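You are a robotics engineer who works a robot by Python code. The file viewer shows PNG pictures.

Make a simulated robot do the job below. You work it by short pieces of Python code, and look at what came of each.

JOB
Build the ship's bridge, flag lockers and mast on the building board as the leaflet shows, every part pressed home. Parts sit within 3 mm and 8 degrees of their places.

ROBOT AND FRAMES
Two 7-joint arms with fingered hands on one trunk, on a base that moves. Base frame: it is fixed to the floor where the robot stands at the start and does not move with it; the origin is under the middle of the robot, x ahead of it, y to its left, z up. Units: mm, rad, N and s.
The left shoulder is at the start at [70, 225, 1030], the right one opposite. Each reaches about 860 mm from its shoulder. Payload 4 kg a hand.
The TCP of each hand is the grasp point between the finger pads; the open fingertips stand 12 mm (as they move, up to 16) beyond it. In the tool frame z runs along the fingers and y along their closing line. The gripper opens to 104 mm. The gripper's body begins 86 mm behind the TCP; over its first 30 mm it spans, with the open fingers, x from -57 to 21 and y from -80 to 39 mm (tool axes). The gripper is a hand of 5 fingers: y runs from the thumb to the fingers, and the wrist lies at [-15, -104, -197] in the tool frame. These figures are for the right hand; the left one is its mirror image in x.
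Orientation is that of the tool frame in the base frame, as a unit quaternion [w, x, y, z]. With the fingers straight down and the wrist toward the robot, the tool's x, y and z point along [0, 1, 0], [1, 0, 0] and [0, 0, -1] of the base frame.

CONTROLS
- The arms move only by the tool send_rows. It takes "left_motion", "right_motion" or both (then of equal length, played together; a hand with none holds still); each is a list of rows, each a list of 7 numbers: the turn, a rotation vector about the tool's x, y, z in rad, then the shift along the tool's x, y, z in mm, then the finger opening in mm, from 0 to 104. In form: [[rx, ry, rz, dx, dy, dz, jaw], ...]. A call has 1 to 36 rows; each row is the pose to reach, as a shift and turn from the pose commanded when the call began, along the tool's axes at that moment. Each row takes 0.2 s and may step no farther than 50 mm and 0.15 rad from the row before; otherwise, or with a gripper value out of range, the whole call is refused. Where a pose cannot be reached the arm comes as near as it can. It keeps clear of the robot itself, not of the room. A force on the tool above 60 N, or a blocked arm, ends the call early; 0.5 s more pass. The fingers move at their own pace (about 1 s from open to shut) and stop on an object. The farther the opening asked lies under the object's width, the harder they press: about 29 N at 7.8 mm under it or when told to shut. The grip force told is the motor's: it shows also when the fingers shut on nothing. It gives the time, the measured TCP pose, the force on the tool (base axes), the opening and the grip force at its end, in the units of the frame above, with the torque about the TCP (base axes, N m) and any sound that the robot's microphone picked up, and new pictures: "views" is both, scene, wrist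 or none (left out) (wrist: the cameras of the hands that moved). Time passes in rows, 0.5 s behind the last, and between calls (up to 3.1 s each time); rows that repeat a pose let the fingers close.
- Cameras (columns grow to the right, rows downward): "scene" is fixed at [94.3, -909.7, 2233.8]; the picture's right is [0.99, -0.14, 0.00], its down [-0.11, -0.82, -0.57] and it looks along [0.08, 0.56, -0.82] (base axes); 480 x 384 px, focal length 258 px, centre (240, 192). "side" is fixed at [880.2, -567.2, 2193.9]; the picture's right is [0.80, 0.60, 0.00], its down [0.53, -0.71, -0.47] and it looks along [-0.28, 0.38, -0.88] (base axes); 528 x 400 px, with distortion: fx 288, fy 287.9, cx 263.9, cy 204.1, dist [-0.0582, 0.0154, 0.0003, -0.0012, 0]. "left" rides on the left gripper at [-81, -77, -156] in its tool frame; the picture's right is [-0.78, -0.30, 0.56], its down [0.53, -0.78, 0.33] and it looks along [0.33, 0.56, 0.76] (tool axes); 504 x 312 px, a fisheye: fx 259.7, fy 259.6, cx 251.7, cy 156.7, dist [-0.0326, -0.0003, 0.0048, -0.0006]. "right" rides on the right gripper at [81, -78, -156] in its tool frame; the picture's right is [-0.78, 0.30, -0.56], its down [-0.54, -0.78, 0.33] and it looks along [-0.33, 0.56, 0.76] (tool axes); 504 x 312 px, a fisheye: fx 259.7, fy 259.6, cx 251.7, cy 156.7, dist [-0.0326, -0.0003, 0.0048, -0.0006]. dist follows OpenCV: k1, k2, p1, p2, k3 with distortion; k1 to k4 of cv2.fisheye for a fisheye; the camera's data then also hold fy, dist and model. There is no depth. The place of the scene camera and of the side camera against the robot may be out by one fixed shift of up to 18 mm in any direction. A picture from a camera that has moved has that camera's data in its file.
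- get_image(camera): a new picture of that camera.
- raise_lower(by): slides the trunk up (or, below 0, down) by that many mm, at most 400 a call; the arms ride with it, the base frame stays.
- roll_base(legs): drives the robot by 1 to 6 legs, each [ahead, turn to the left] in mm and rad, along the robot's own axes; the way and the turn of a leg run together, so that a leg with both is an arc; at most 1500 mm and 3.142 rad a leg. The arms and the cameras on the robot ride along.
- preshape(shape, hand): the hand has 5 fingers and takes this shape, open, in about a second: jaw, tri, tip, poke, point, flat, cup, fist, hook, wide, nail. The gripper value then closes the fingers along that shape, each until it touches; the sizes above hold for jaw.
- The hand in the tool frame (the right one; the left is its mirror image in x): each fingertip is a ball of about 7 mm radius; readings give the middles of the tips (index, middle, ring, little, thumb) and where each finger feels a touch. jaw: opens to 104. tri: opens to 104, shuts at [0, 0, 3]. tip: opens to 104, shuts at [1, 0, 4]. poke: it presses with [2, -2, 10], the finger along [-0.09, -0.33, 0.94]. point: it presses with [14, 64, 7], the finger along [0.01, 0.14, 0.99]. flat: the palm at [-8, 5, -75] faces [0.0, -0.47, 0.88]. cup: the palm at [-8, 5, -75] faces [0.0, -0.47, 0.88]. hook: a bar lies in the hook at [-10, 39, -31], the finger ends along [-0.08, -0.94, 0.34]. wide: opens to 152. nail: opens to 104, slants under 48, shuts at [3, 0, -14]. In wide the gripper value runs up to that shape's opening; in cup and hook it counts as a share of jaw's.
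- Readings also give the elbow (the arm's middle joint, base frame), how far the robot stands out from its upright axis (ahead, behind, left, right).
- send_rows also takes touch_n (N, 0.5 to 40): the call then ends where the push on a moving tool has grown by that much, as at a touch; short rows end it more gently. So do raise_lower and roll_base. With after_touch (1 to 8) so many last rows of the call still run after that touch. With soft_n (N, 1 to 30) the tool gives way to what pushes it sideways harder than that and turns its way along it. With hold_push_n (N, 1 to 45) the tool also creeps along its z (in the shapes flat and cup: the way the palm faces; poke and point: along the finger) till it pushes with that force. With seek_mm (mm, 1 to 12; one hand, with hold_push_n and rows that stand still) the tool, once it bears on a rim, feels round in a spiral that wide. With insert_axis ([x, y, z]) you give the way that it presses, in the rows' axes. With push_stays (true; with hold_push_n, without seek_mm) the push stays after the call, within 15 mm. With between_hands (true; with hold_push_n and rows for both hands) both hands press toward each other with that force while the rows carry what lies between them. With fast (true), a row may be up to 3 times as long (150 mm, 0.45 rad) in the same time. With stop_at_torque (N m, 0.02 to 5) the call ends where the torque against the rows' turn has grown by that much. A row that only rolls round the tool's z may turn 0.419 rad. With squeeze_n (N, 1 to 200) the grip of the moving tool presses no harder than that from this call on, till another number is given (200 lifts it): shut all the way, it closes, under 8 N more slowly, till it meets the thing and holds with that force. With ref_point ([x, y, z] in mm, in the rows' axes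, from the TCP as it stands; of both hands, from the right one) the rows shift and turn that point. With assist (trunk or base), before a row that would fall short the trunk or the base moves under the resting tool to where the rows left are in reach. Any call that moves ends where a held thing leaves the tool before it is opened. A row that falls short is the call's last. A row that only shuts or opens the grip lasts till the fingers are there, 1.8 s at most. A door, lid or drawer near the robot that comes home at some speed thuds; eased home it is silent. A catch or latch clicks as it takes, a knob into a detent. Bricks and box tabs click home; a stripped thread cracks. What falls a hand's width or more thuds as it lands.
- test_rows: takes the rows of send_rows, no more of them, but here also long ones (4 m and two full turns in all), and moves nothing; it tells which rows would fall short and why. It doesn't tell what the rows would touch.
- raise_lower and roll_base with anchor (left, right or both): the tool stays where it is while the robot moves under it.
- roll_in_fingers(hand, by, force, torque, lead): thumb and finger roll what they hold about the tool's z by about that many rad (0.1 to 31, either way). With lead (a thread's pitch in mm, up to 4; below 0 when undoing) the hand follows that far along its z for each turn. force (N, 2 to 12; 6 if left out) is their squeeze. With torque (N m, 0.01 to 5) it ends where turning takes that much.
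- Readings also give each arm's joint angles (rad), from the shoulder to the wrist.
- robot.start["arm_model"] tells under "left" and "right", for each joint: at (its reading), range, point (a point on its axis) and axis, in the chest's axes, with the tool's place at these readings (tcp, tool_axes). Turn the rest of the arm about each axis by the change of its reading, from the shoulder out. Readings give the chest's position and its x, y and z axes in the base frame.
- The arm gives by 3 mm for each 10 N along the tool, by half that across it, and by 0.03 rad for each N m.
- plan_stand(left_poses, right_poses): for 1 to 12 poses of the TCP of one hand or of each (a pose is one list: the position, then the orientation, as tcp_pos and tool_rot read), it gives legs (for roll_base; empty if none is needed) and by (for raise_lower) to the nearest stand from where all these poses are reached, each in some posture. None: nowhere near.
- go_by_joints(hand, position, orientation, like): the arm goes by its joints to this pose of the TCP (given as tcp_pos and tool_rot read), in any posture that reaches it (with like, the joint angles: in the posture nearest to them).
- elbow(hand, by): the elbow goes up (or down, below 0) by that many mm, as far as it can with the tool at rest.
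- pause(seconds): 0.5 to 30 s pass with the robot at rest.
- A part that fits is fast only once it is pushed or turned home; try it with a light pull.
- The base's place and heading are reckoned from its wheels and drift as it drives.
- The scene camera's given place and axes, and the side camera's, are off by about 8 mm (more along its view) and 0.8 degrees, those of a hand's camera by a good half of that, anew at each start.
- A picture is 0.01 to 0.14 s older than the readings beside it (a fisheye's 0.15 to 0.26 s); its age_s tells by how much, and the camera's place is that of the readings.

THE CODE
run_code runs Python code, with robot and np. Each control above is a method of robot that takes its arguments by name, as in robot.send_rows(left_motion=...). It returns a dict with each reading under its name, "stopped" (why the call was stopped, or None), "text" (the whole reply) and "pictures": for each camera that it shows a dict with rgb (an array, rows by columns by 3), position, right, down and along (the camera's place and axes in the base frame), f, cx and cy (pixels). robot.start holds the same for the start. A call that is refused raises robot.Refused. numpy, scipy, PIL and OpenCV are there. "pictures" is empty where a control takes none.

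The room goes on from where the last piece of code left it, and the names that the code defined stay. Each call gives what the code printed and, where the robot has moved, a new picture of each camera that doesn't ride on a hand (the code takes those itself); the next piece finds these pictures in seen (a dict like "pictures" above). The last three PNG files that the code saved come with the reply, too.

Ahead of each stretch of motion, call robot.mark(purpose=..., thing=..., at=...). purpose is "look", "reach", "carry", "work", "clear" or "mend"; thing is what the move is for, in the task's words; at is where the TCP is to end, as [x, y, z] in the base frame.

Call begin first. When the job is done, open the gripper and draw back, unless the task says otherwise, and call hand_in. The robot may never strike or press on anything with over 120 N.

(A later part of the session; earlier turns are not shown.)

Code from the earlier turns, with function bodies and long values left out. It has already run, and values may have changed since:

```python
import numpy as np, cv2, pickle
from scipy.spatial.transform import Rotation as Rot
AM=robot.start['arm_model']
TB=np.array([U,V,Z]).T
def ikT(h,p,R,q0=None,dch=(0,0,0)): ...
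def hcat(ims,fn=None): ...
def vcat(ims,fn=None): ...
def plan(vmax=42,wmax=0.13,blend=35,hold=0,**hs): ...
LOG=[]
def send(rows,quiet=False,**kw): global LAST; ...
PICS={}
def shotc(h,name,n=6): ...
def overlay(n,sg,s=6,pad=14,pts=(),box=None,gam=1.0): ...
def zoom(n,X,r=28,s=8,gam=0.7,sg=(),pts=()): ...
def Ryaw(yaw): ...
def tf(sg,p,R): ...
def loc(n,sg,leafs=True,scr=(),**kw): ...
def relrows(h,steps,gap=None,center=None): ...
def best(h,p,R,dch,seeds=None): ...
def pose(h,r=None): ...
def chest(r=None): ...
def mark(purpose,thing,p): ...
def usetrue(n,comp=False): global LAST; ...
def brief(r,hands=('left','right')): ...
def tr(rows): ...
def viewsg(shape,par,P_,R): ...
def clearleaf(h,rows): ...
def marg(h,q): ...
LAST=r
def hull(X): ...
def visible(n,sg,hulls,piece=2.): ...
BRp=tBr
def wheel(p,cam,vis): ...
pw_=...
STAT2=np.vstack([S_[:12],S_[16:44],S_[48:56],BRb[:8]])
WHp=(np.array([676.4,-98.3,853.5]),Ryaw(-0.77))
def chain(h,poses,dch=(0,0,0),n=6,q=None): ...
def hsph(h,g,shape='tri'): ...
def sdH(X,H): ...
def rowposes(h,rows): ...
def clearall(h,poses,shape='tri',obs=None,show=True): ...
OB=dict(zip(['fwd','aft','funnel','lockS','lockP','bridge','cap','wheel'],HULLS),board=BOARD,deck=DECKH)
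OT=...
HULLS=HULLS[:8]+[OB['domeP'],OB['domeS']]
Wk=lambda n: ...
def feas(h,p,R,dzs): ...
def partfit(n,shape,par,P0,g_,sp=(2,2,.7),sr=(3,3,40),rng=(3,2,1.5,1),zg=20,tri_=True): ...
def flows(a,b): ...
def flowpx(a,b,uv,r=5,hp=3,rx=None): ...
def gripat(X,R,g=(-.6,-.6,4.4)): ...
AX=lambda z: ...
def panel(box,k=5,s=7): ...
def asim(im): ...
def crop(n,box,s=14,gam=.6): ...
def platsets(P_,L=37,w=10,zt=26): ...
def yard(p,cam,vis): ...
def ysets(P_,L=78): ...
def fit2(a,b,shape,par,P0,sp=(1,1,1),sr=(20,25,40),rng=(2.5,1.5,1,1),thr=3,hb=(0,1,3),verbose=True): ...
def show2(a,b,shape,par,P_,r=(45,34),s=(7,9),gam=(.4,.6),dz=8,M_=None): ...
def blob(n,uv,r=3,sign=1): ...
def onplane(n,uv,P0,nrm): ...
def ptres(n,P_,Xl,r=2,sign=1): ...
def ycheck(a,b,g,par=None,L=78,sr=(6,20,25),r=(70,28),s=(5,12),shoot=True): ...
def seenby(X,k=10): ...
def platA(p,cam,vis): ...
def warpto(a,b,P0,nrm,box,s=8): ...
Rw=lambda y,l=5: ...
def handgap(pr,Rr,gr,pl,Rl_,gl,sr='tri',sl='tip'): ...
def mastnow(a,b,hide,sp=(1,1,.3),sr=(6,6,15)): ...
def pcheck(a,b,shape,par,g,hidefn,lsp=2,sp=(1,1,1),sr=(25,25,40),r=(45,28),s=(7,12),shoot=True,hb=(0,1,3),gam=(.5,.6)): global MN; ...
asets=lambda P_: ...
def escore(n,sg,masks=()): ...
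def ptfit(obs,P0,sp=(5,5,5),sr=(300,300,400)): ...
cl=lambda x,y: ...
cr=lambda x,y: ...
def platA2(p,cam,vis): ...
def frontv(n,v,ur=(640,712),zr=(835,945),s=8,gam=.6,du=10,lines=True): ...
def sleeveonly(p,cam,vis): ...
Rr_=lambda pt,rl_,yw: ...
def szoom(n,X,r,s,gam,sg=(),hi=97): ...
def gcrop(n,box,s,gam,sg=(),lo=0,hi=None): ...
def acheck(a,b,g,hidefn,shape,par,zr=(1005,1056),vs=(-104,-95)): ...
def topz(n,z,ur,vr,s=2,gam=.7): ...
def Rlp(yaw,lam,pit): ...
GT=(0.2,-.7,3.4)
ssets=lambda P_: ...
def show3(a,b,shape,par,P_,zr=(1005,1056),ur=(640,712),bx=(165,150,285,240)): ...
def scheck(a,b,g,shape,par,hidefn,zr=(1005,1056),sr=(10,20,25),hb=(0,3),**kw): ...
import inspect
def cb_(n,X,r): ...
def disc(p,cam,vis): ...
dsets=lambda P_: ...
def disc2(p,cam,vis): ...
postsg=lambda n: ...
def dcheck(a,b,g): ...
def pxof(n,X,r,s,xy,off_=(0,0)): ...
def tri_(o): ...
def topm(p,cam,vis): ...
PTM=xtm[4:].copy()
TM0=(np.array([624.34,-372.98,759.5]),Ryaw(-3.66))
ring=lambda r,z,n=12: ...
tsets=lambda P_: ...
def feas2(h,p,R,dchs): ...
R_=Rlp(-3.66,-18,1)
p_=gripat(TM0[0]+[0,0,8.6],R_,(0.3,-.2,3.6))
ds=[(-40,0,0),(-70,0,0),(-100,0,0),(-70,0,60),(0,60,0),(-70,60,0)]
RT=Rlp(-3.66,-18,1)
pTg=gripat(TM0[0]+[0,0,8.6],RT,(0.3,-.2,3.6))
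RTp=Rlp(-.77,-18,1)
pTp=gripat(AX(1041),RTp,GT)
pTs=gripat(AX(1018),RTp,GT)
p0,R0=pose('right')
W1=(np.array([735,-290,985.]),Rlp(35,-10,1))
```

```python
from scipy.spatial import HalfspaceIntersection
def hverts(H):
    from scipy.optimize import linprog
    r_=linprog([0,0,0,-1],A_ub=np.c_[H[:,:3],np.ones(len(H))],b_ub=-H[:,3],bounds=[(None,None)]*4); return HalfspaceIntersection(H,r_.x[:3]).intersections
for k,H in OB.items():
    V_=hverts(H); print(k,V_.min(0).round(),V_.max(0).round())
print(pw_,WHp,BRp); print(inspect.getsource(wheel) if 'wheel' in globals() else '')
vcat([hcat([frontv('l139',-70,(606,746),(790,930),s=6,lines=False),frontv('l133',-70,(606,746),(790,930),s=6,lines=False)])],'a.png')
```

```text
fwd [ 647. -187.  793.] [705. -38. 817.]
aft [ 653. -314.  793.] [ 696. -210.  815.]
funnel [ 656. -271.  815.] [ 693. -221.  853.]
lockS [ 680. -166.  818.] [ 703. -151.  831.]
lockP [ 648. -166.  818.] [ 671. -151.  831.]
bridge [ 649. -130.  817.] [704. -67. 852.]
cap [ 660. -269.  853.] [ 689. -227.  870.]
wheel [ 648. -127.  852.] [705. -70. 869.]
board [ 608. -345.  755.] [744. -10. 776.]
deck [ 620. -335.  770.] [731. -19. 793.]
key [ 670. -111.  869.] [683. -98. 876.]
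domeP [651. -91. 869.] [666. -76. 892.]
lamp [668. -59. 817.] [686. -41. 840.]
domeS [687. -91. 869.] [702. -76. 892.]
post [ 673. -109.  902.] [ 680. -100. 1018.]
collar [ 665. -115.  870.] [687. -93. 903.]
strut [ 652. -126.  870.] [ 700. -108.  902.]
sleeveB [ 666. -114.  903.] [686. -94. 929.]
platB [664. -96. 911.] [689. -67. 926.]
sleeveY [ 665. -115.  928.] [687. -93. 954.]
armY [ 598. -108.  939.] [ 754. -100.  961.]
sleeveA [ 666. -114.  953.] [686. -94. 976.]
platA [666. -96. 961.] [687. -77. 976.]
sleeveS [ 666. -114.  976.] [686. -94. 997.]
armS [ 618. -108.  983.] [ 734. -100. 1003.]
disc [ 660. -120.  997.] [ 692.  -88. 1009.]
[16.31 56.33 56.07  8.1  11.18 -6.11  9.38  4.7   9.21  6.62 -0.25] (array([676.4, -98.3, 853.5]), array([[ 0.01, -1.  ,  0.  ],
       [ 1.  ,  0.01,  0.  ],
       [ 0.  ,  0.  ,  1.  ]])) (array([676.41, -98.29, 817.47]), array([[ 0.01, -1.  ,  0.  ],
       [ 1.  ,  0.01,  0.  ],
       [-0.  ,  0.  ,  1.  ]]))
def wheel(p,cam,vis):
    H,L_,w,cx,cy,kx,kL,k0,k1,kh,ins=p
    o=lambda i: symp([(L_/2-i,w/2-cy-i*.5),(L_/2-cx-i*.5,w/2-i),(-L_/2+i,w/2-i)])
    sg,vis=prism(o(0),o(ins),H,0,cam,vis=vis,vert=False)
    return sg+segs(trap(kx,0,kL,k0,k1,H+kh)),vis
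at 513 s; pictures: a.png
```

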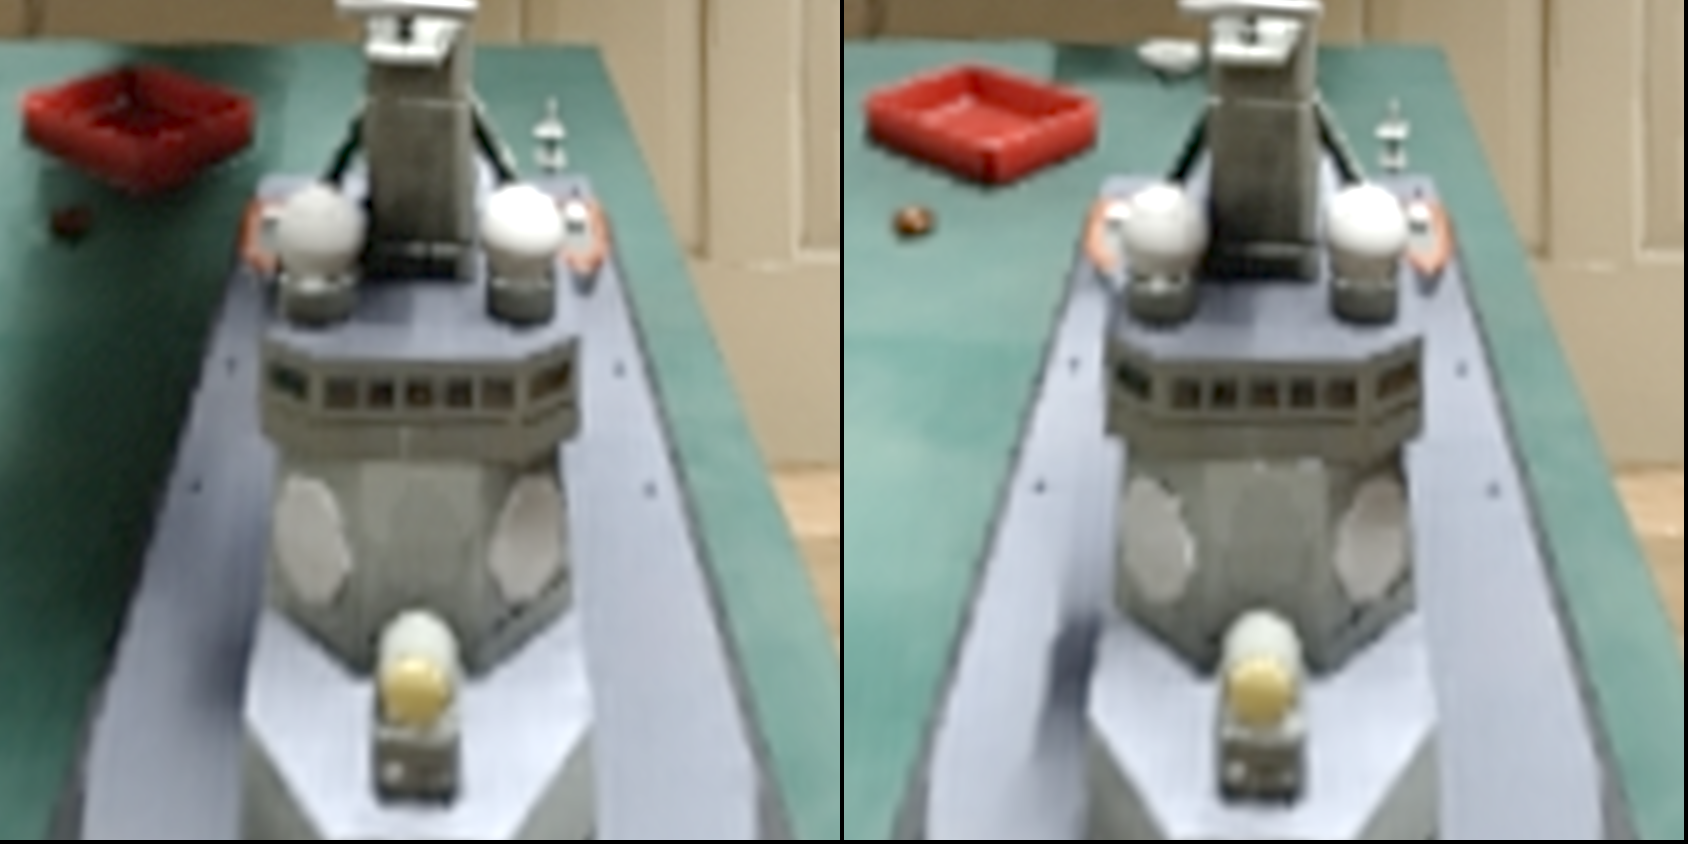

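```python
OBW={k:H for k,H in OB.items() if k not in('wheel',)}
def scanw(h,yaw,lam,shape,X,gs=(54,74),obs=OBW,pit=0):
    R_=Rlp(yaw,lam,pit); p_=gripat(X,R_,(0,-.5,3.6)); o=[]
    for g in gs:
        S2=hsph(h,g,shape); Y=p_+S2[:,:3]@R_.T
        o.append(sorted([(round(float((sdH(Y,H)-S2[:,3]).min())),k,S2[(sdH(Y,H)-S2[:,3]).argmin(),:3].round().astype(int).tolist()) for k,H in obs.items() if not(k=='bridge' and g<60)])[:2])
    return p_,R_,o
for h,lams in (('left',(30,40,50,60)),('right',(-30,-40,-50))):
  for shape in('tri','tip'):
    for lam in lams:
        p_,R_,o=scanw(h,-.77,lam,shape,[676.4,-101,862]); print(h,shape,lam,np.round(R_[:,2],2),o[0],o[1][0],feas2(h,p_,R_,[(0,0,0),(-110,0,0),(-110,0,130),(0,0,200)]) if shape=='tri' else '')
```

```text
left tri 30 [-0.01 -0.5  -0.87] [(1, 'strut', [-9, 34, 4]), (2, 'platB', [0, -38, -88])] (2, 'platB', [0, -38, -88])     x    4:0.23  4:0.47  4:0.40
left tri 40 [-0.01 -0.64 -0.77] [(1, 'strut', [-9, 34, 4]), (2, 'platB', [0, -38, -88])] (2, 'platB', [0, -38, -88])     x    4:0.25  4:0.51  4:0.46
left tri 50 [-0.01 -0.77 -0.64] [(2, 'strut', [-9, 34, 4]), (6, 'domeP', [0, -39, -4])] (7, 'strut', [0, -46, 3])     x    4:0.28  4:0.58  4:0.55
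left tri 60 [-0.01 -0.87 -0.5 ] [(1, 'lamp', [43, 11, -44]), (2, 'strut', [-9, 34, 4])] (1, 'lamp', [43, 11, -44])  4:0.04  4:0.34  4:0.67  4:0.66
left tip 30 [-0.01 -0.5  -0.87] [(-8, 'domeS', [10, 18, -29]), (2, 'platB', [0, -38, -88])] (-8, 'domeS', [10, 18, -29]) 
left tip 40 [-0.01 -0.64 -0.77] [(-4, 'domeS', [10, 18, -29]), (2, 'platB', [0, -38, -88])] (-4, 'domeS', [10, 18, -29]) 
left tip 50 [-0.01 -0.77 -0.64] [(-2, 'domeS', [10, 12, -27]), (6, 'domeP', [0, -39, -4])] (-2, 'domeS', [10, 12, -27]) 
left tip 60 [-0.01 -0.87 -0.5 ] [(0, 'domeS', [10, 12, -27]), (1, 'lamp', [43, 11, -44])] (0, 'domeS', [10, 12, -27]) 
right tri -30 [ 0.01  0.5  -0.87] [(2, 'strut', [-9, 38, -1]), (4, 'domeS', [9, 34, 4])] (5, 'armY', [11, 49, -61])  4:0.08  4:0.37  4:0.60  4:0.53
right tri -40 [ 0.01  0.64 -0.77] [(3, 'strut', [0, -39, -4]), (5, 'domeS', [9, 34, 4])] (7, 'strut', [-9, 44, 4])  4:0.06  4:0.35  4:0.61  4:0.56
right tri -50 [ 0.01  0.77 -0.64] [(2, 'strut', [0, -39, -4]), (5, 'domeS', [9, 34, 4])] (7, 'strut', [0, -46, 3])  4:0.07  4:0.36  4:0.65  4:0.62
right tip -30 [ 0.01  0.5  -0.87] [(-4, 'strut', [-10, 12, -27]), (2, 'collar', [-10, 12, -27])] (-4, 'strut', [-10, 12, -27]) 
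right tip -40 [ 0.01  0.64 -0.77] [(-3, 'strut', [-10, 12, -27]), (5, 'collar', [-10, 12, -27])] (-3, 'strut', [-10, 12, -27]) 
right tip -50 [ 0.01  0.77 -0.64] [(-2, 'strut', [-10, 12, -27]), (8, 'collar', [-10, 12, -27])] (-2, 'strut', [-10, 12, -27])
at 513 s; pictures: none, as the robot has not moved
```

```python
ds=[(-150,0,0),(-190,0,0),(-230,0,0),(-190,-40,0),(-110,0,130),(-150,0,100)]
pW,RW,_=scanw('right',-.77,-45,'tri',[676.4,-101,862])
for nm_,(p_,R_) in dict(pick=(pTg,RT),lift=(pTg+[0,0,60],RT),lift2=(np.array([650,-365,900.]),RT),mid=(np.array([690,-250,1000.]),RTp),post=(pTp,RTp),seat=(pTs,RTp),wheel=(pW,RW),wheelin=(pW-RW[:,2]*70,RW)).items(): print('%8s'%nm_,feas2('right',p_,R_,ds))
print('    left',feas2('left',*pose('left'),ds))
print([l for l in LOG[-1].split('\n') if l.startswith(('robot x','stands','chest'))])
print(TB)
```

```text
pick  4:0.30  4:0.42  4:0.56  4:0.40  4:0.53  4:0.54
    lift  4:0.20  4:0.33  4:0.46  4:0.31  4:0.36  4:0.39
   lift2  4:0.21  4:0.35  4:0.49  4:0.33  4:0.26  4:0.32
     mid  4:0.36  4:0.51  4:0.67  4:0.54  4:0.24  4:0.36
    post  4:0.55  4:0.68  6:0.73  2:0.65  4:0.38  4:0.50
    seat  4:0.53  4:0.66  6:0.74  2:0.66  4:0.39  4:0.50
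   wheel  4:0.48  4:0.62  4:0.77  4:0.68  4:0.62  4:0.67
 wheelin  4:0.37  4:0.51  4:0.66  4:0.55  4:0.45  4:0.51
    left  4:0.96  3:0.97  6:0.86  6:0.87  4:0.91  4:1.05
['robot x, y, heading: [362.6, -62.6, 0.262]', 'stands out: [467.0, 270.0, 604.0, 429.0]', 'chest position: [360.7, -62.7, 1130.3]', 'chest axes: [[0.9674, 0.2532, -0.0002], [-0.2532, 0.9674, -0.0001], [0.0001, 0.0002, 1.0]]']
[[ 0.97 -0.26  0.  ]
 [ 0.26  0.97  0.  ]
 [ 0.    0.    1.  ]]
at 513 s; pictures: none, as the robot has not moved
```

```python
p0,R0=pose('right')
W1=(np.array([792,-362,925.]),Rlp(0,-16,1))
rows=plan(vmax=44,wmax=.135,blend=26,right=[(p0+[0,0,48],R0,46),(np.array([705,-180,1050.]),Rlp(72,-4,1),40),(np.array([775,-300,985.]),Rlp(28,-12,1),34),(*W1,32)])
ok=tr(rows); o=clearall('right',rowposes('right',rows),'tip',obs=OB|OT); clearleaf('right',rows['right_motion'])
clearall('right',[(W1[0]+[-d,0,0],W1[1],32) for d in(0,60,120,170)],'tip',obs=OB|OT)
```

```text
14 rows; every row is in reach
[ 678. -105. 1033.] [ 0.02  0.03 -1.  ] 46 (11, 'disc', [0, -32, 3])
[ 682. -118. 1055.] [ 0.01  0.03 -1.  ] 45 (27, 'post', [0, 30, 4])
[ 694. -151. 1052.] [-0.03  0.03 -1.  ] 42 (24, 'post', [0, 28, 4])
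[ 707. -182. 1048.] [-0.06  0.04 -1.  ] 40 (33, 'post', [3, 33, -5])
[ 719. -203. 1037.] [-0.07  0.07 -1.  ] 39 (45, 'post', [10, 46, -32])
[ 731. -224. 1026.] [-0.08  0.09 -0.99] 38 (60, 'sleeveS', [10, 45, -32])
[ 743. -245. 1015.] [-0.09  0.12 -0.99] 37 (84, 'sleeveA', [10, 45, -32])
[ 755. -266. 1003.] [-0.09  0.15 -0.99] 36 (109, 'sleeveY', [10, 45, -32])
[ 767. -287.  992.] [-0.09  0.17 -0.98] 35 (125, 'cap', [0, -26, 3])
[ 777. -306.  979.] [-0.07  0.2  -0.98] 34 (113, 'funnel', [0, -26, 3])
[ 781. -324.  962.] [-0.05  0.23 -0.97] 33 (96, 'funnel', [0, -26, 3])
[ 786. -341.  946.] [-0.02  0.25 -0.97] 33 (106, 'funnel', [0, -36, -17])
[ 790. -354.  932.] [ 0.    0.27 -0.96] 32 (105, 'aft', [0, -25, 3])
[ 792. -362.  925.] [ 0.02  0.28 -0.96] 32 (97, 'aft', [0, -25, 3])
camera, hand to leaflet [357.08 149.9 ]
[ 792. -362.  925.] [ 0.02  0.28 -0.96] 32 (97, 'aft', [0, -25, 3])
[ 732. -362.  925.] [ 0.02  0.28 -0.96] 32 (85, 'funnel', [0, -25, 3])
[ 672. -362.  925.] [ 0.02  0.28 -0.96] 32 (86, 'funnel', [0, -25, 3])
[ 622. -362.  925.] [ 0.02  0.28 -0.96] 32 (87, 'funnel', [0, 23, 4])
at 513 s; pictures: scene, side
```

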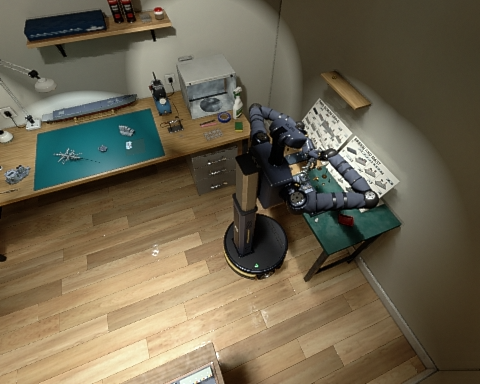

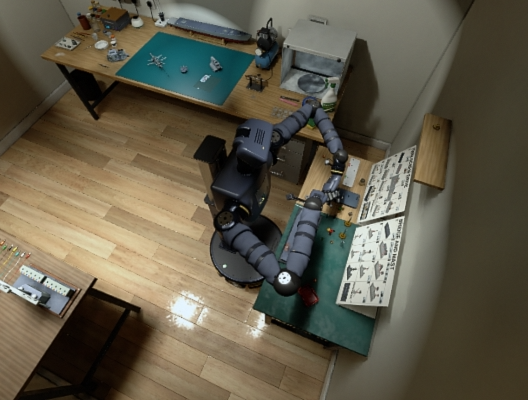

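```python
if ok:
    mark('reach','topmast',W1[0]+[-170,0,0]); r=send(rows)
    r=robot.roll_base(legs=[[-170,0]],anchor='left'); LAST=r; LOG.append(r['text']); brief(r); print(r['stopped']); print([l for l in r['text'].split('\n') if l.startswith(('robot x','heard','chest pos'))])
    shotc('right','r163',4); shotc('left','l140',4)
    loc('l140',visible('l140',STAT2,HULLS),True,sp=6,rng=(6,4,2.5,1.5,1)); loc('r163',visible('r163',STAT2,HULLS),True,sp=6,rng=(6,4,2.5,1.5,1))
    vcat([hcat([overlay(n,list(visible(n,STAT2,HULLS)),2) for n in('r163','l140')])],'a.png')
    vcat([hcat([frontv('l140',-104,(646,706),(895,1025),s=7,lines=True),frontv('l140',-104,(646,706),(895,1025),s=7,lines=False)])],'b.png')
```

```text
t 516.6 stopped  
  right T [ 792.17 -362.39  923.3 ] ypr [ 0.17 -1.03 16.11] F [-0.14  0.25  0.2 ] Fm  gap 30.3 grip 0.0 q [1.649, 1.262, -1.751, 2.334, 0.974, -0.974, 1.344] 
   touch None
t 520.5 stopped  
  left T [780.71 -14.41 939.9 ] ypr [-125.95   -0.25   45.77] F [0.81 0.3  0.  ] Fm  gap 28.9 grip 0.1 q [1.384, 0.871, -1.421, 1.47, -0.846, 0.976, 0.99] 
   touch None
  right T [ 628.42 -360.6   924.9 ] ypr [ 0.17 -1.03 16.11] F [-0.06  0.53 -0.7 ] Fm  gap 31.3 grip 0.1 q [1.651, 1.264, -1.749, 2.334, 0.977, -0.976, 1.339] 
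   touch None
None
['robot x, y, heading: [204.2, -105.3, 0.258]', 'chest position: [204.2, -105.2, 1131.7]']
loc l140 leaf 6 screws 7 edges 174 0.17 shift [-1.99  0.64  2.06] [3.86 0.22 0.8 ] tcp true [778.9  -13.91 940.86] read [780.71 -14.41 939.9 ] [780.77 -14.84 939.48]
loc r163 leaf 14 screws 6 edges 328 0.15 shift [-1.3   1.45 -0.28] [-0.57 -0.98  1.15] tcp true [ 628.17 -360.36  923.64] read [ 628.42 -360.6   924.9 ] [ 629.25 -361.81  923.82]
at 521 s; pictures: scene, side, a.png, b.png
```

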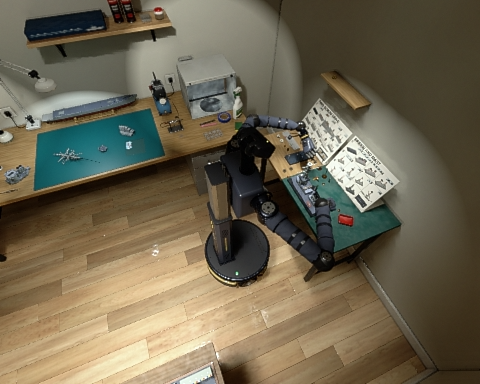

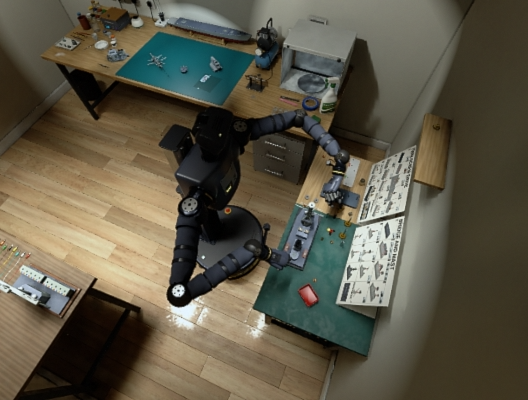

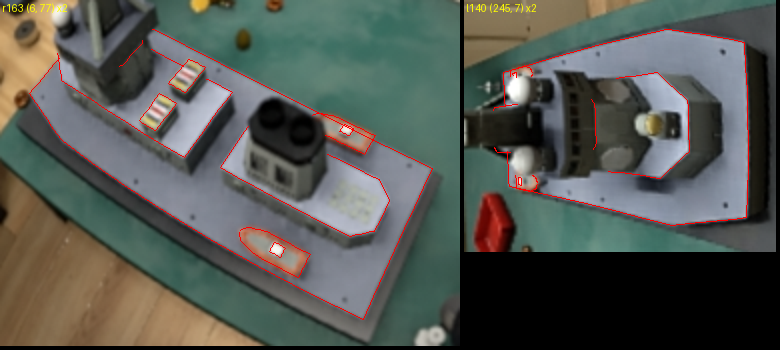

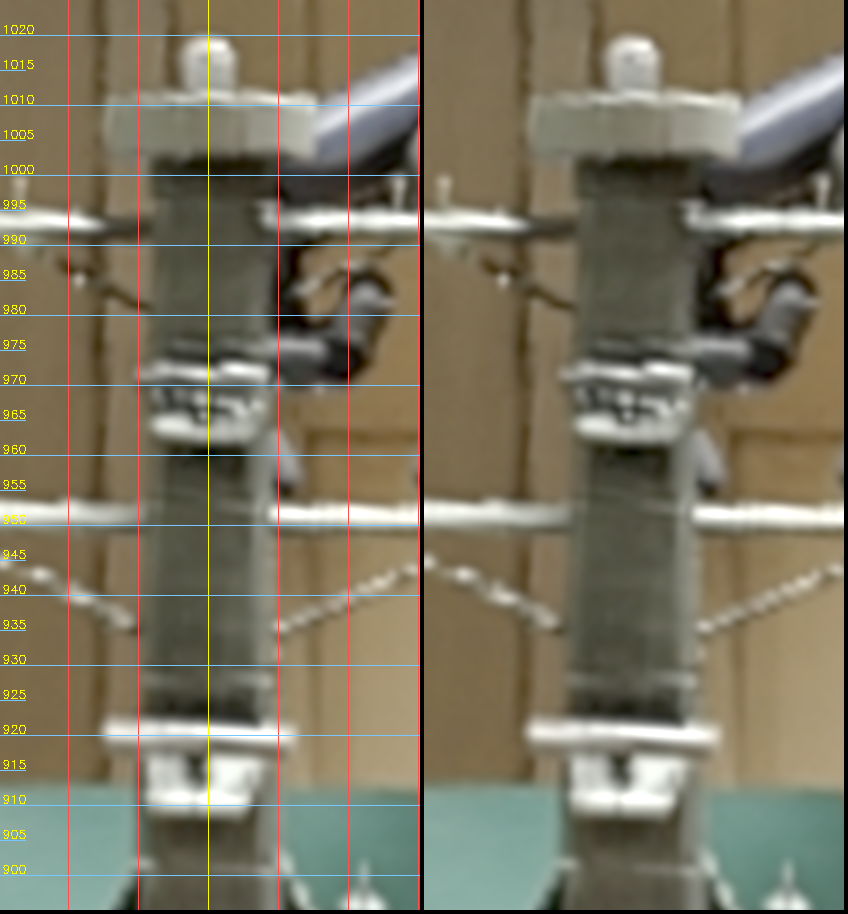

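```python
usetrue('r163')
RT=Rlp(-3.66,-22,0); GTM=np.array([.4,-.1,3.6]); pTg=gripat(TM0[0]+[0,0,8.8],RT,GTM); pTh=pTg-RT[:,2]*30
rows=plan(vmax=40,wmax=.1,blend=25,hold=1,right=[(pTg-RT[:,2]*75,RT,34),(pTh,RT,34)])
obT={k:hull(s_) for k,s_ in zip(['d2','d1','pole','block'],tsets(TM0))}
ok=tr(rows); clearall('right',rowposes('right',rows),'tip',obs=OB|OT|obT)
if ok:
    mark('reach','topmast',pTh); r=send(rows)
    shotc('right','r164',4); loc('r164',visible('r164',STAT2,HULLS),True,sp=2,rng=(4,2.5,1.5,1))
    T1_,g_=partfit('r164',topm,PTM,TM0,34,sp=(2,2,.3),sr=(3,3,30),zg=8.8)
    vcat([hcat([zoom('r164',TM0[0]+[0,0,15],r=45,s=8,sg=tf(viewsg(topm,PTM,*T1_)('r164'),*T1_)),zoom('r164',TM0[0]+[0,0,15],r=45,s=8)])],'a.png')
```

```text
true r163 [ 628.17 -360.36  923.64] [ 0.3  -1.01 16.07]
6 rows; every row is in reach
[ 627. -369.  907.] [ 0.02  0.3  -0.95] 32 (79, 'aft', [0, -25, 3])
[ 625. -385.  877.] [ 0.02  0.33 -0.94] 33 (60, 'pole', [0, -26, 3])
[ 623. -400.  845.] [ 0.02  0.37 -0.93] 34 (29, 'pole', [0, -26, 3])
[ 623. -392.  814.] [ 0.02  0.37 -0.93] 34 (16, 'd2', [0, 24, 4])
[ 624. -386.  799.] [ 0.02  0.37 -0.93] 34 (13, 'd2', [0, 24, 4])
[ 624. -386.  799.] [ 0.02  0.37 -0.93] 34 (13, 'd2', [0, 24, 4])
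t 521.9 stopped  
  right T [ 625.63 -387.61  798.7 ] ypr [-3.65 -0.09 21.94] F [ 0.09 -0.44 -0.3 ] Fm  gap 32.6 grip 0.0 q [1.292, 1.292, -1.827, 2.183, 0.543, -0.648, 1.571] 
   touch None
loc r164 leaf 0 screws 5 edges 327 0.14 shift [-0.99 -2.98  5.73] [3.59 2.1  3.46] tcp true [ 625.78 -388.92  803.36] read [ 625.63 -387.61  798.7 ] [ 627.1  -386.87  797.88]
pose [ 624.4  -372.68  759.44] ypr [-2.8   0.08 -0.03] d [ 0.06  0.3  -0.06 -0.5   1.36 15.08] sd [ 0.13  0.08  0.29  2.61  2.65 19.92] [(120, 0.16)]
grip point in hand [ 1.7  -2.28 38.61] axis [ 0.38 -0.   -0.93] x [ 0.93 -0.01  0.38]
at 522 s; pictures: scene, side, a.png
```

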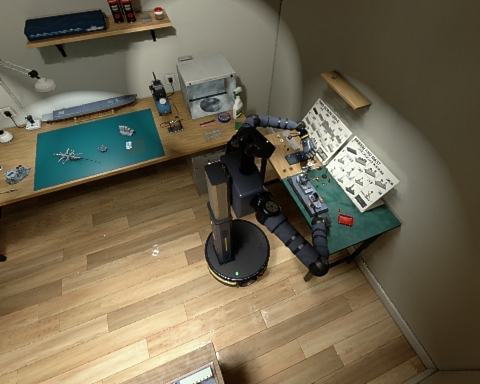

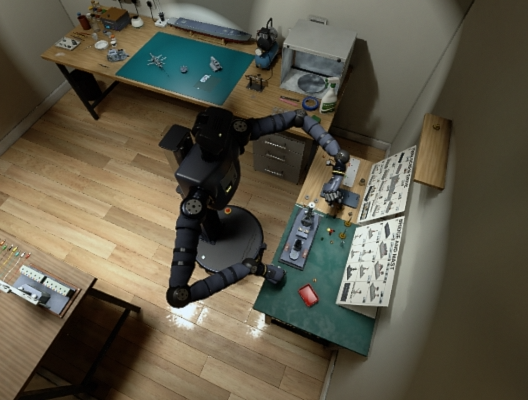

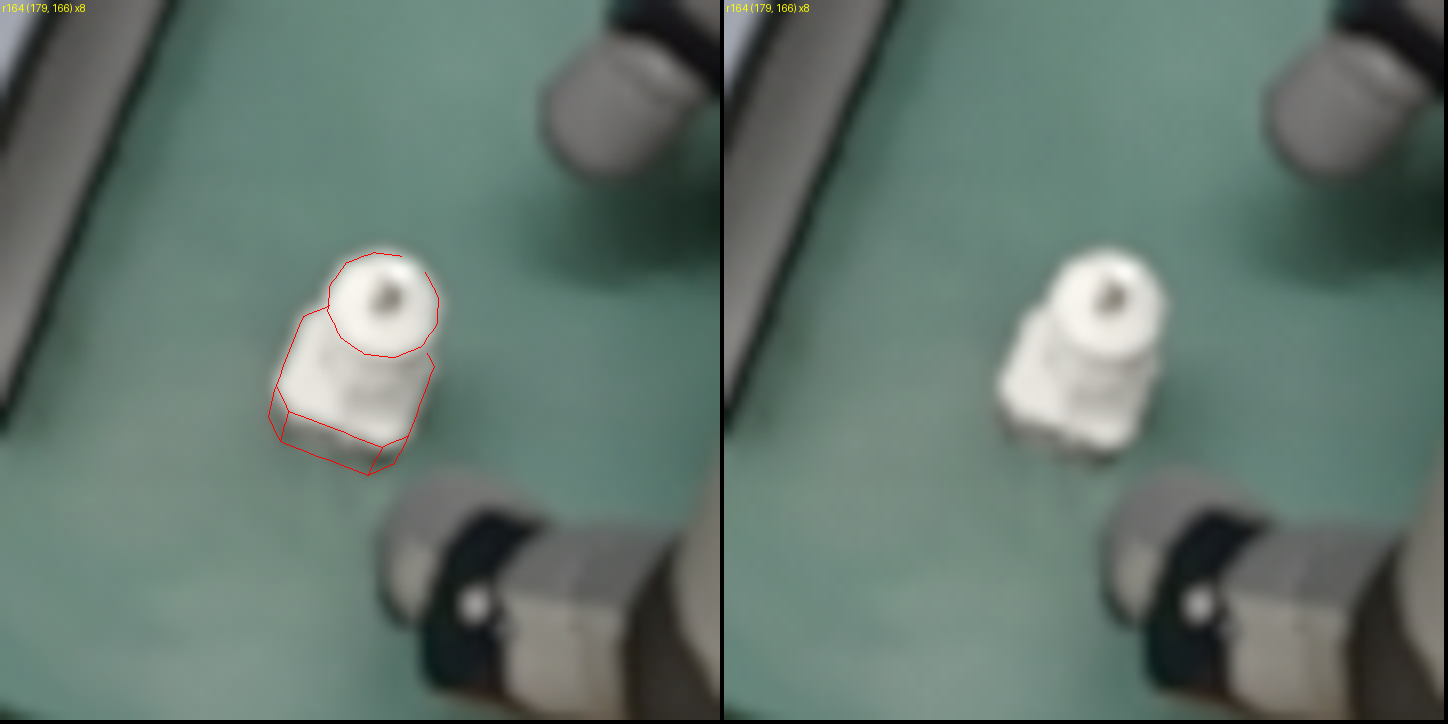

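```python
print(PICS['r164']['spread'],PICS['r163']['spread'])
shotc('right','r165',4); loc('r165',visible('r165',STAT2,HULLS),True,sp=2,rng=(5,4,2.5,1.5,1))
T1b,g_=partfit('r165',topm,PTM,TM0,34,sp=(2,2,.3),sr=(3,3,30),zg=8.8)
print([ [l for l in LOG[i].split('\n') if l.startswith(('chest pos','trunk'))] for i in(-3,-2,-1)])
vcat([overlay('r165',list(visible('r165',STAT2,HULLS)),3,box=(0,0,504,312))],'a.png')
```

```text
0.0 0.0
loc r165 leaf 0 screws 5 edges 327 0.14 shift [-0.98 -2.98  5.73] [3.63 2.18 3.47] tcp true [ 625.78 -388.92  803.36] read [ 625.63 -387.61  798.7 ] [ 627.1  -386.87  797.88]
pose [ 624.4  -372.67  759.45] ypr [-2.82  0.08 -0.03] d [ 0.06  0.31 -0.05 -0.45  1.4  14.59] sd [ 0.13  0.08  0.29  2.61  2.66 19.93] [(118, 0.15)]
grip point in hand [ 1.71 -2.28 38.61] axis [ 0.38 -0.   -0.93] x [ 0.93 -0.01  0.38]
[['trunk travel left (down, up): [-626.0, 314.0]', 'chest position: [360.7, -62.8, 1130.4]'], ['trunk travel left (down, up): [-626.0, 314.0]', 'chest position: [204.2, -105.2, 1131.7]'], ['trunk travel left (down, up): [-626.0, 314.0]', 'chest position: [203.9, -105.4, 1131.7]']]
at 522 s; pictures: a.png
```

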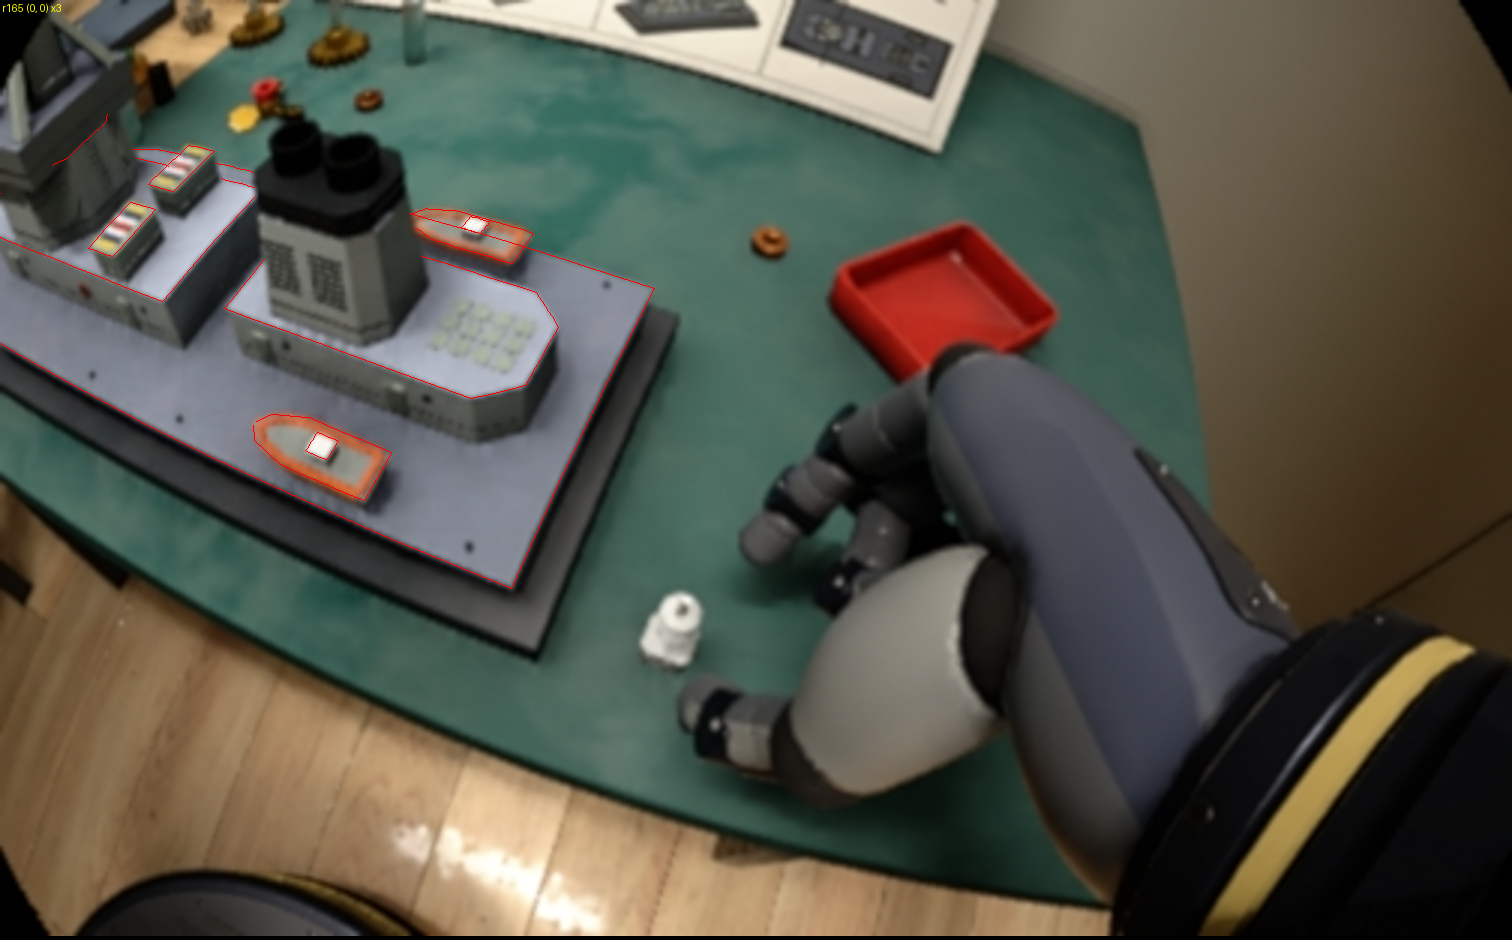

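```python
usetrue('r165')
TM0=(T1b[0]*[1,1,0]+[0,0,759.5],Ryaw(-3.3)); RT=Rlp(-3.3,-22,0); pTg=gripat(TM0[0]+[0,0,8.8],RT,GTM); p0,R0=pose('right')
d=pTg-RT[:,2]*7-p0; rv=Rot.from_matrix(RT@R0.T).as_rotvec(); print(d)
st=[(d*f_+[d[0],0,0]*np.array(min(1,2*f_)-f_),rv*min(1,f_*1.6),g) for f_,g in ((.3,32),(.65,29),(.9,28),(1,28),(1,28))]
mark('reach','topmast',pTg); r=send(relrows('right',st))
shotc('right','r166',4); loc('r166',visible('r166',STAT2,HULLS),True,sp=2,rng=(5,4,2.5,1.5,1))
T2_,g_=partfit('r166',topm,PTM,TM0,28,sp=(2,2,.3),sr=(3,3,30),zg=8.8); print(r['right_fingertips'])
vcat([hcat([zoom('r166',TM0[0]+[0,0,15],r=45,s=8,sg=tf(viewsg(topm,PTM,*T2_)('r166'),*T2_)),zoom('r166',TM0[0]+[0,0,15],r=45,s=8)])],'a.png')
```

```text
true r165 [ 625.78 -388.92  803.36] [-3.42  0.09 22.16]
[ -1.53  11.91 -25.38]
t 523.0 stopped  
  right T [ 623.34 -375.07  773.6 ] ypr [-3.65 -0.07 21.78] F [ 1.25  0.39 -0.4 ] Fm  gap 26.8 grip 0.1 q [1.248, 1.232, -1.864, 2.162, 0.398, -0.653, 1.698] 
   touch None
loc r166 leaf 0 screws 4 edges 349 0.15 shift [-0.14 -0.73  1.44] [-0.78  0.    1.39] tcp true [ 622.14 -374.74  774.42] read [ 623.34 -375.07  773.6 ] [ 622.27 -373.97  772.97]
pose [ 624.43 -372.79  759.58] ypr [-4.32  0.06  0.05] d [  0.03  -0.13   0.08   0.92   1.   -17.81] sd [ 0.13  0.08  0.28  2.45  2.44 15.11] [(140, 0.1)]
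grip point in hand [-0.33  2.17  6.37] axis [ 0.37  0.   -0.93] x [0.93 0.01 0.37]
[[0.9, 20.6, 4.3], [-8.5, -4.3, -46.9], [-25.4, -7.1, -55.6], [-37.3, -8.6, -62.1], [0.3, -22.4, 3.0]]
at 523 s; pictures: scene, side, a.png
```

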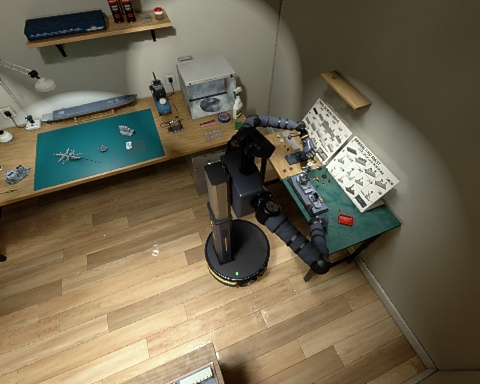

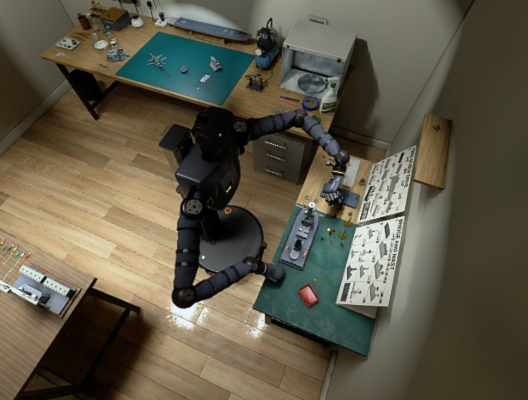

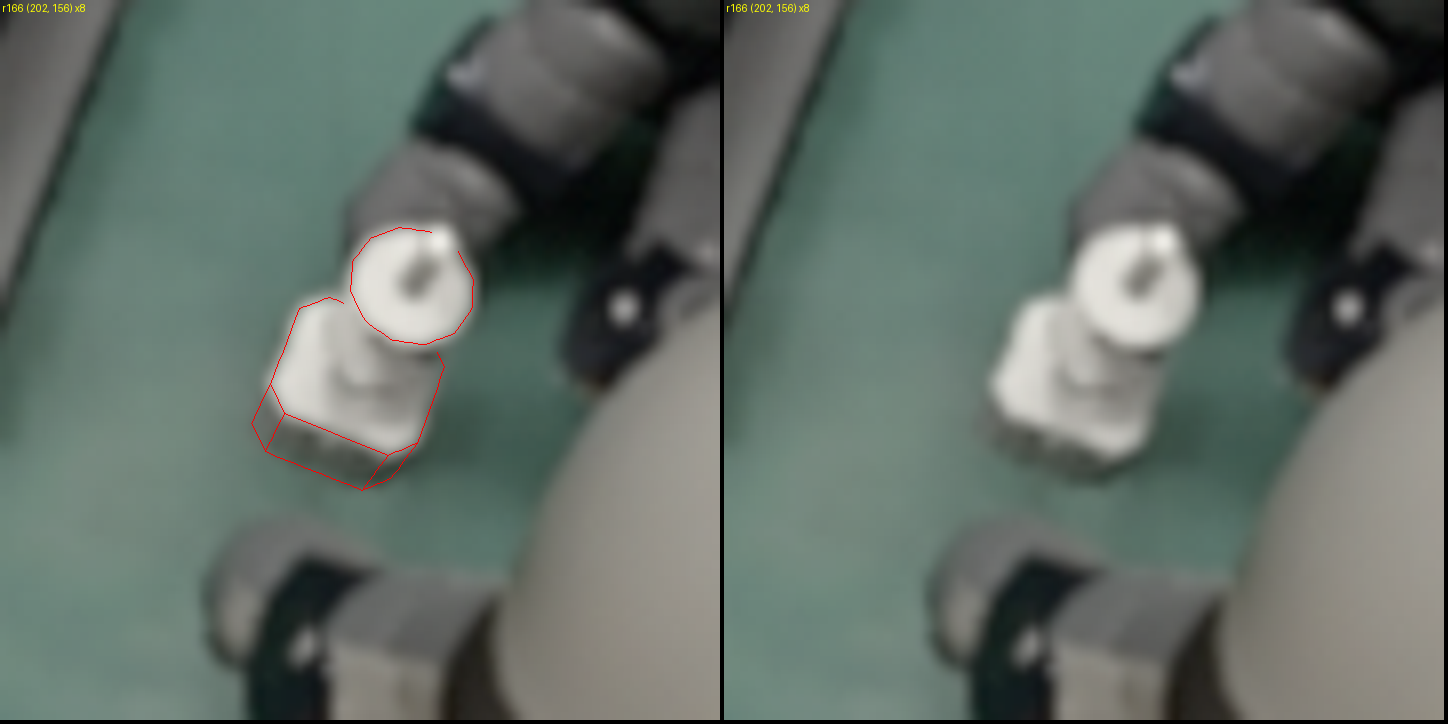

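```python
usetrue('r166')
d=np.array([-1.2,1.8,2.7])
mark('reach','topmast',pose('right')[0]+RT@d)
r=send({'right_motion':[[0,0,0,*(d*[.6,.7,.4]),24],[0,0,0,*(d*[.85,1,.75]),21],[0,0,0,*d,21]]},touch_n=1.3)
shotc('right','r167',4); loc('r167',visible('r167',STAT2,HULLS),True,sp=2,rng=(3,2.5,1.5,1))
T3_,g_=partfit('r167',topm,PTM,T2_,21,sp=(2,2,.3),sr=(3,3,30),zg=8.8); print(r['right_fingertips'])
vcat([hcat([zoom('r167',TM0[0]+[0,0,15],r=45,s=8,sg=tf(viewsg(topm,PTM,*T3_)('r167'),*T3_)),zoom('r167',TM0[0]+[0,0,15],r=45,s=8)])],'a.png')
```

```text
true r166 [ 622.14 -374.74  774.42] [-3.49  0.02 21.96]
t 524.4 stopped stopped in row 3 (right hand): the force on the tool changed by as much as was asked; the  
  right T [ 624.95 -376.03  772.4 ] ypr [-3.65 -0.07 21.78] F [-0.21  0.37  0.  ] Fm  gap 21.5 grip 0.1 q [1.248, 1.229, -1.864, 2.152, 0.403, -0.646, 1.693] 
   touch [None, None, None, None, [-6.7, -19.5, 10.9]]
loc r167 leaf 0 screws 4 edges 353 0.17 shift [ 1.08 -0.68  0.3 ] [ 1.04  1.75 -0.58] tcp true [ 624.99 -374.43  771.29] read [ 624.95 -376.03  772.4 ] [ 624.25 -373.88  771.14]
pose [ 624.22 -372.85  759.6 ] ypr [-4.64  0.01  0.12] d [-0.21 -0.06  0.02  1.21 -0.96 -5.64] sd [ 0.14  0.08  0.28  2.44  2.56 15.47] [(135, 0.14)]
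grip point in hand [ 0.32 -0.87  3.24] axis [ 0.37 -0.   -0.93] x [0.93 0.02 0.37]
[[0.0, 17.2, 4.7], [-8.5, -4.3, -46.9], [-25.4, -7.3, -55.0], [-35.4, -8.3, -62.2], [-0.1, -17.4, 3.2]]
at 524 s; pictures: scene, side, a.png
```

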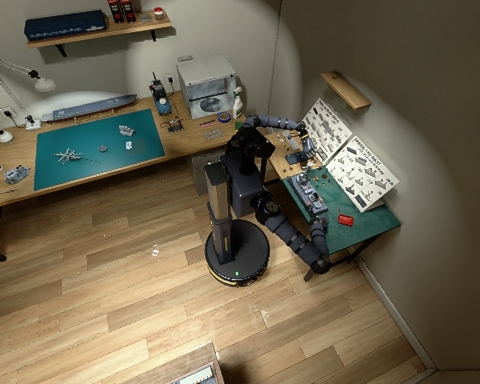

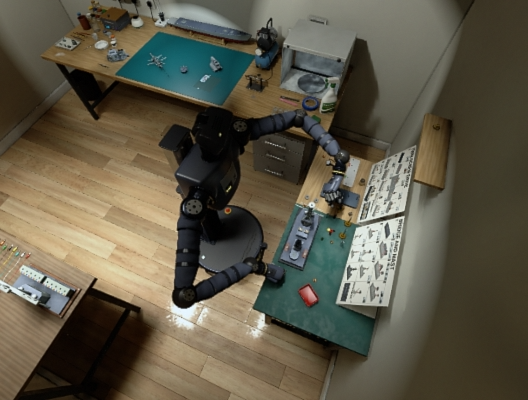

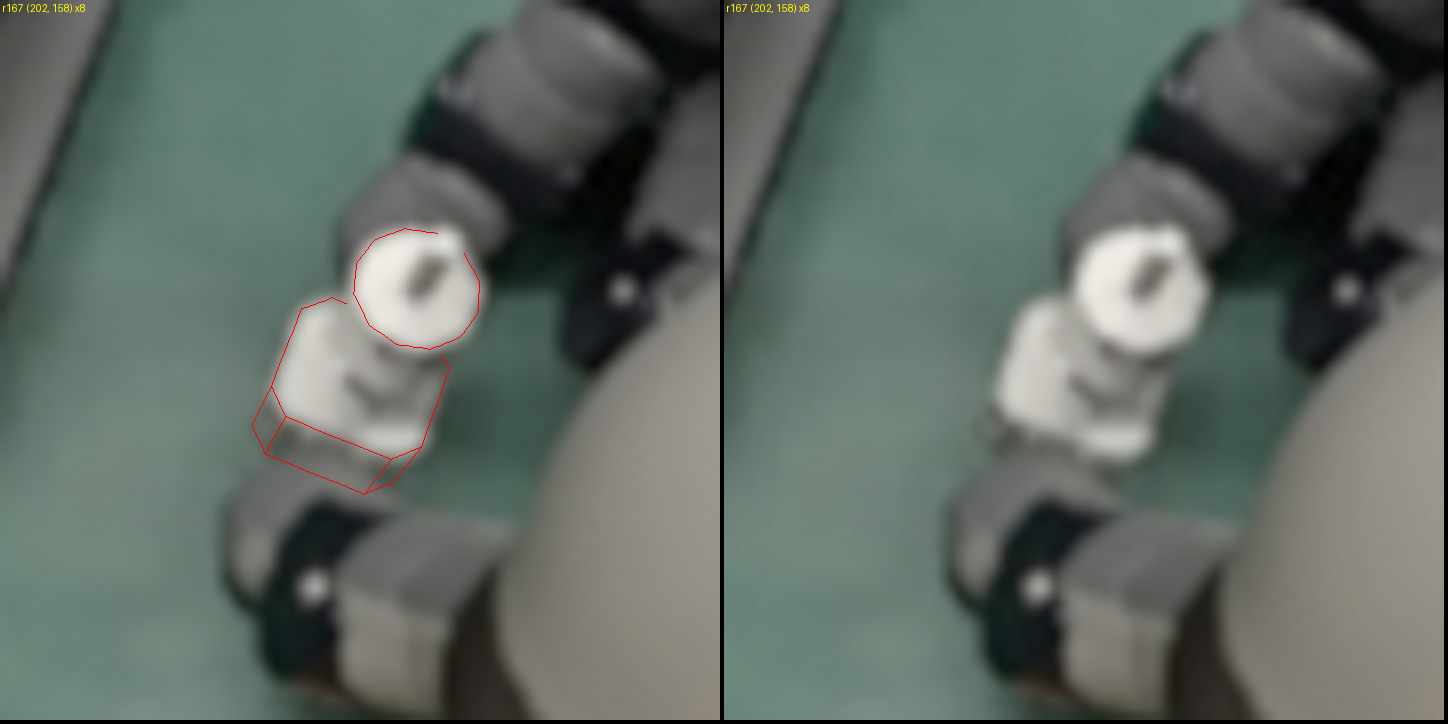

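```python
usetrue('r167')
d=np.array([-.1,-.8,-.25])
r=send({'right_motion':[[0,0,0,*d,17.5],[0,0,0,*d,0],[0,0,0,*d,0],[0,0,0,*d,0]]},squeeze_n=7); print(r['right_fingertips'])
shotc('right','r168',4); loc('r168',visible('r168',STAT2,HULLS),True,sp=2,rng=(3,2.5,1.5,1))
T4_,gTm=partfit('r168',topm,PTM,T3_,11,sp=(2,2,.5),sr=(25,25,40),zg=8.8)
vcat([hcat([zoom('r168',TM0[0]+[0,0,15],r=45,s=8,sg=tf(viewsg(topm,PTM,*T4_)('r168'),*T4_)),zoom('r168',TM0[0]+[0,0,15],r=45,s=8)])],'a.png')
```

```text
true r167 [ 624.99 -374.43  771.29] [-3.58  0.03 21.9 ]
t 525.9 stopped  
  right T [ 624.77 -375.15  773.8 ] ypr [-3.65 -0.07 21.78] F [ 0.32  0.02 -0.7 ] Fm [0.13 0.18 0.11] gap 15.1 grip 7.0 q [1.246, 1.23, -1.862, 2.157, 0.403, -0.651, 1.695] 
   touch [[1.6, 6.3, 2.3], None, None, None, [0.0, -6.4, 1.3]]
[[1.7, 10.7, 2.4], [-7.9, -2.9, -57.7], [-25.2, -5.6, -63.2], [-37.1, -5.5, -70.1], [-0.2, -12.2, 1.7]]
loc r168 leaf 0 screws 4 edges 356 0.17 shift [-0.07 -0.31 -0.04] [0.74 0.99 0.08] tcp true [ 623.59 -373.72  772.23] read [ 624.77 -375.15  773.8 ] [ 623.84 -373.56  772.36]
pose [ 624.2  -372.79  759.45] ypr [-1.61 -0.9   0.18] d [ -0.02   0.06  -0.15   0.1  -15.89  52.93] sd [ 0.27  0.12  0.45  4.5   6.9  22.17] [(111, 0.18)]
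grip point in hand [-0.63  0.42  4.04] axis [ 0.37 -0.02 -0.93] x [ 0.93 -0.03  0.37]
at 526 s; pictures: scene, side, a.png
```

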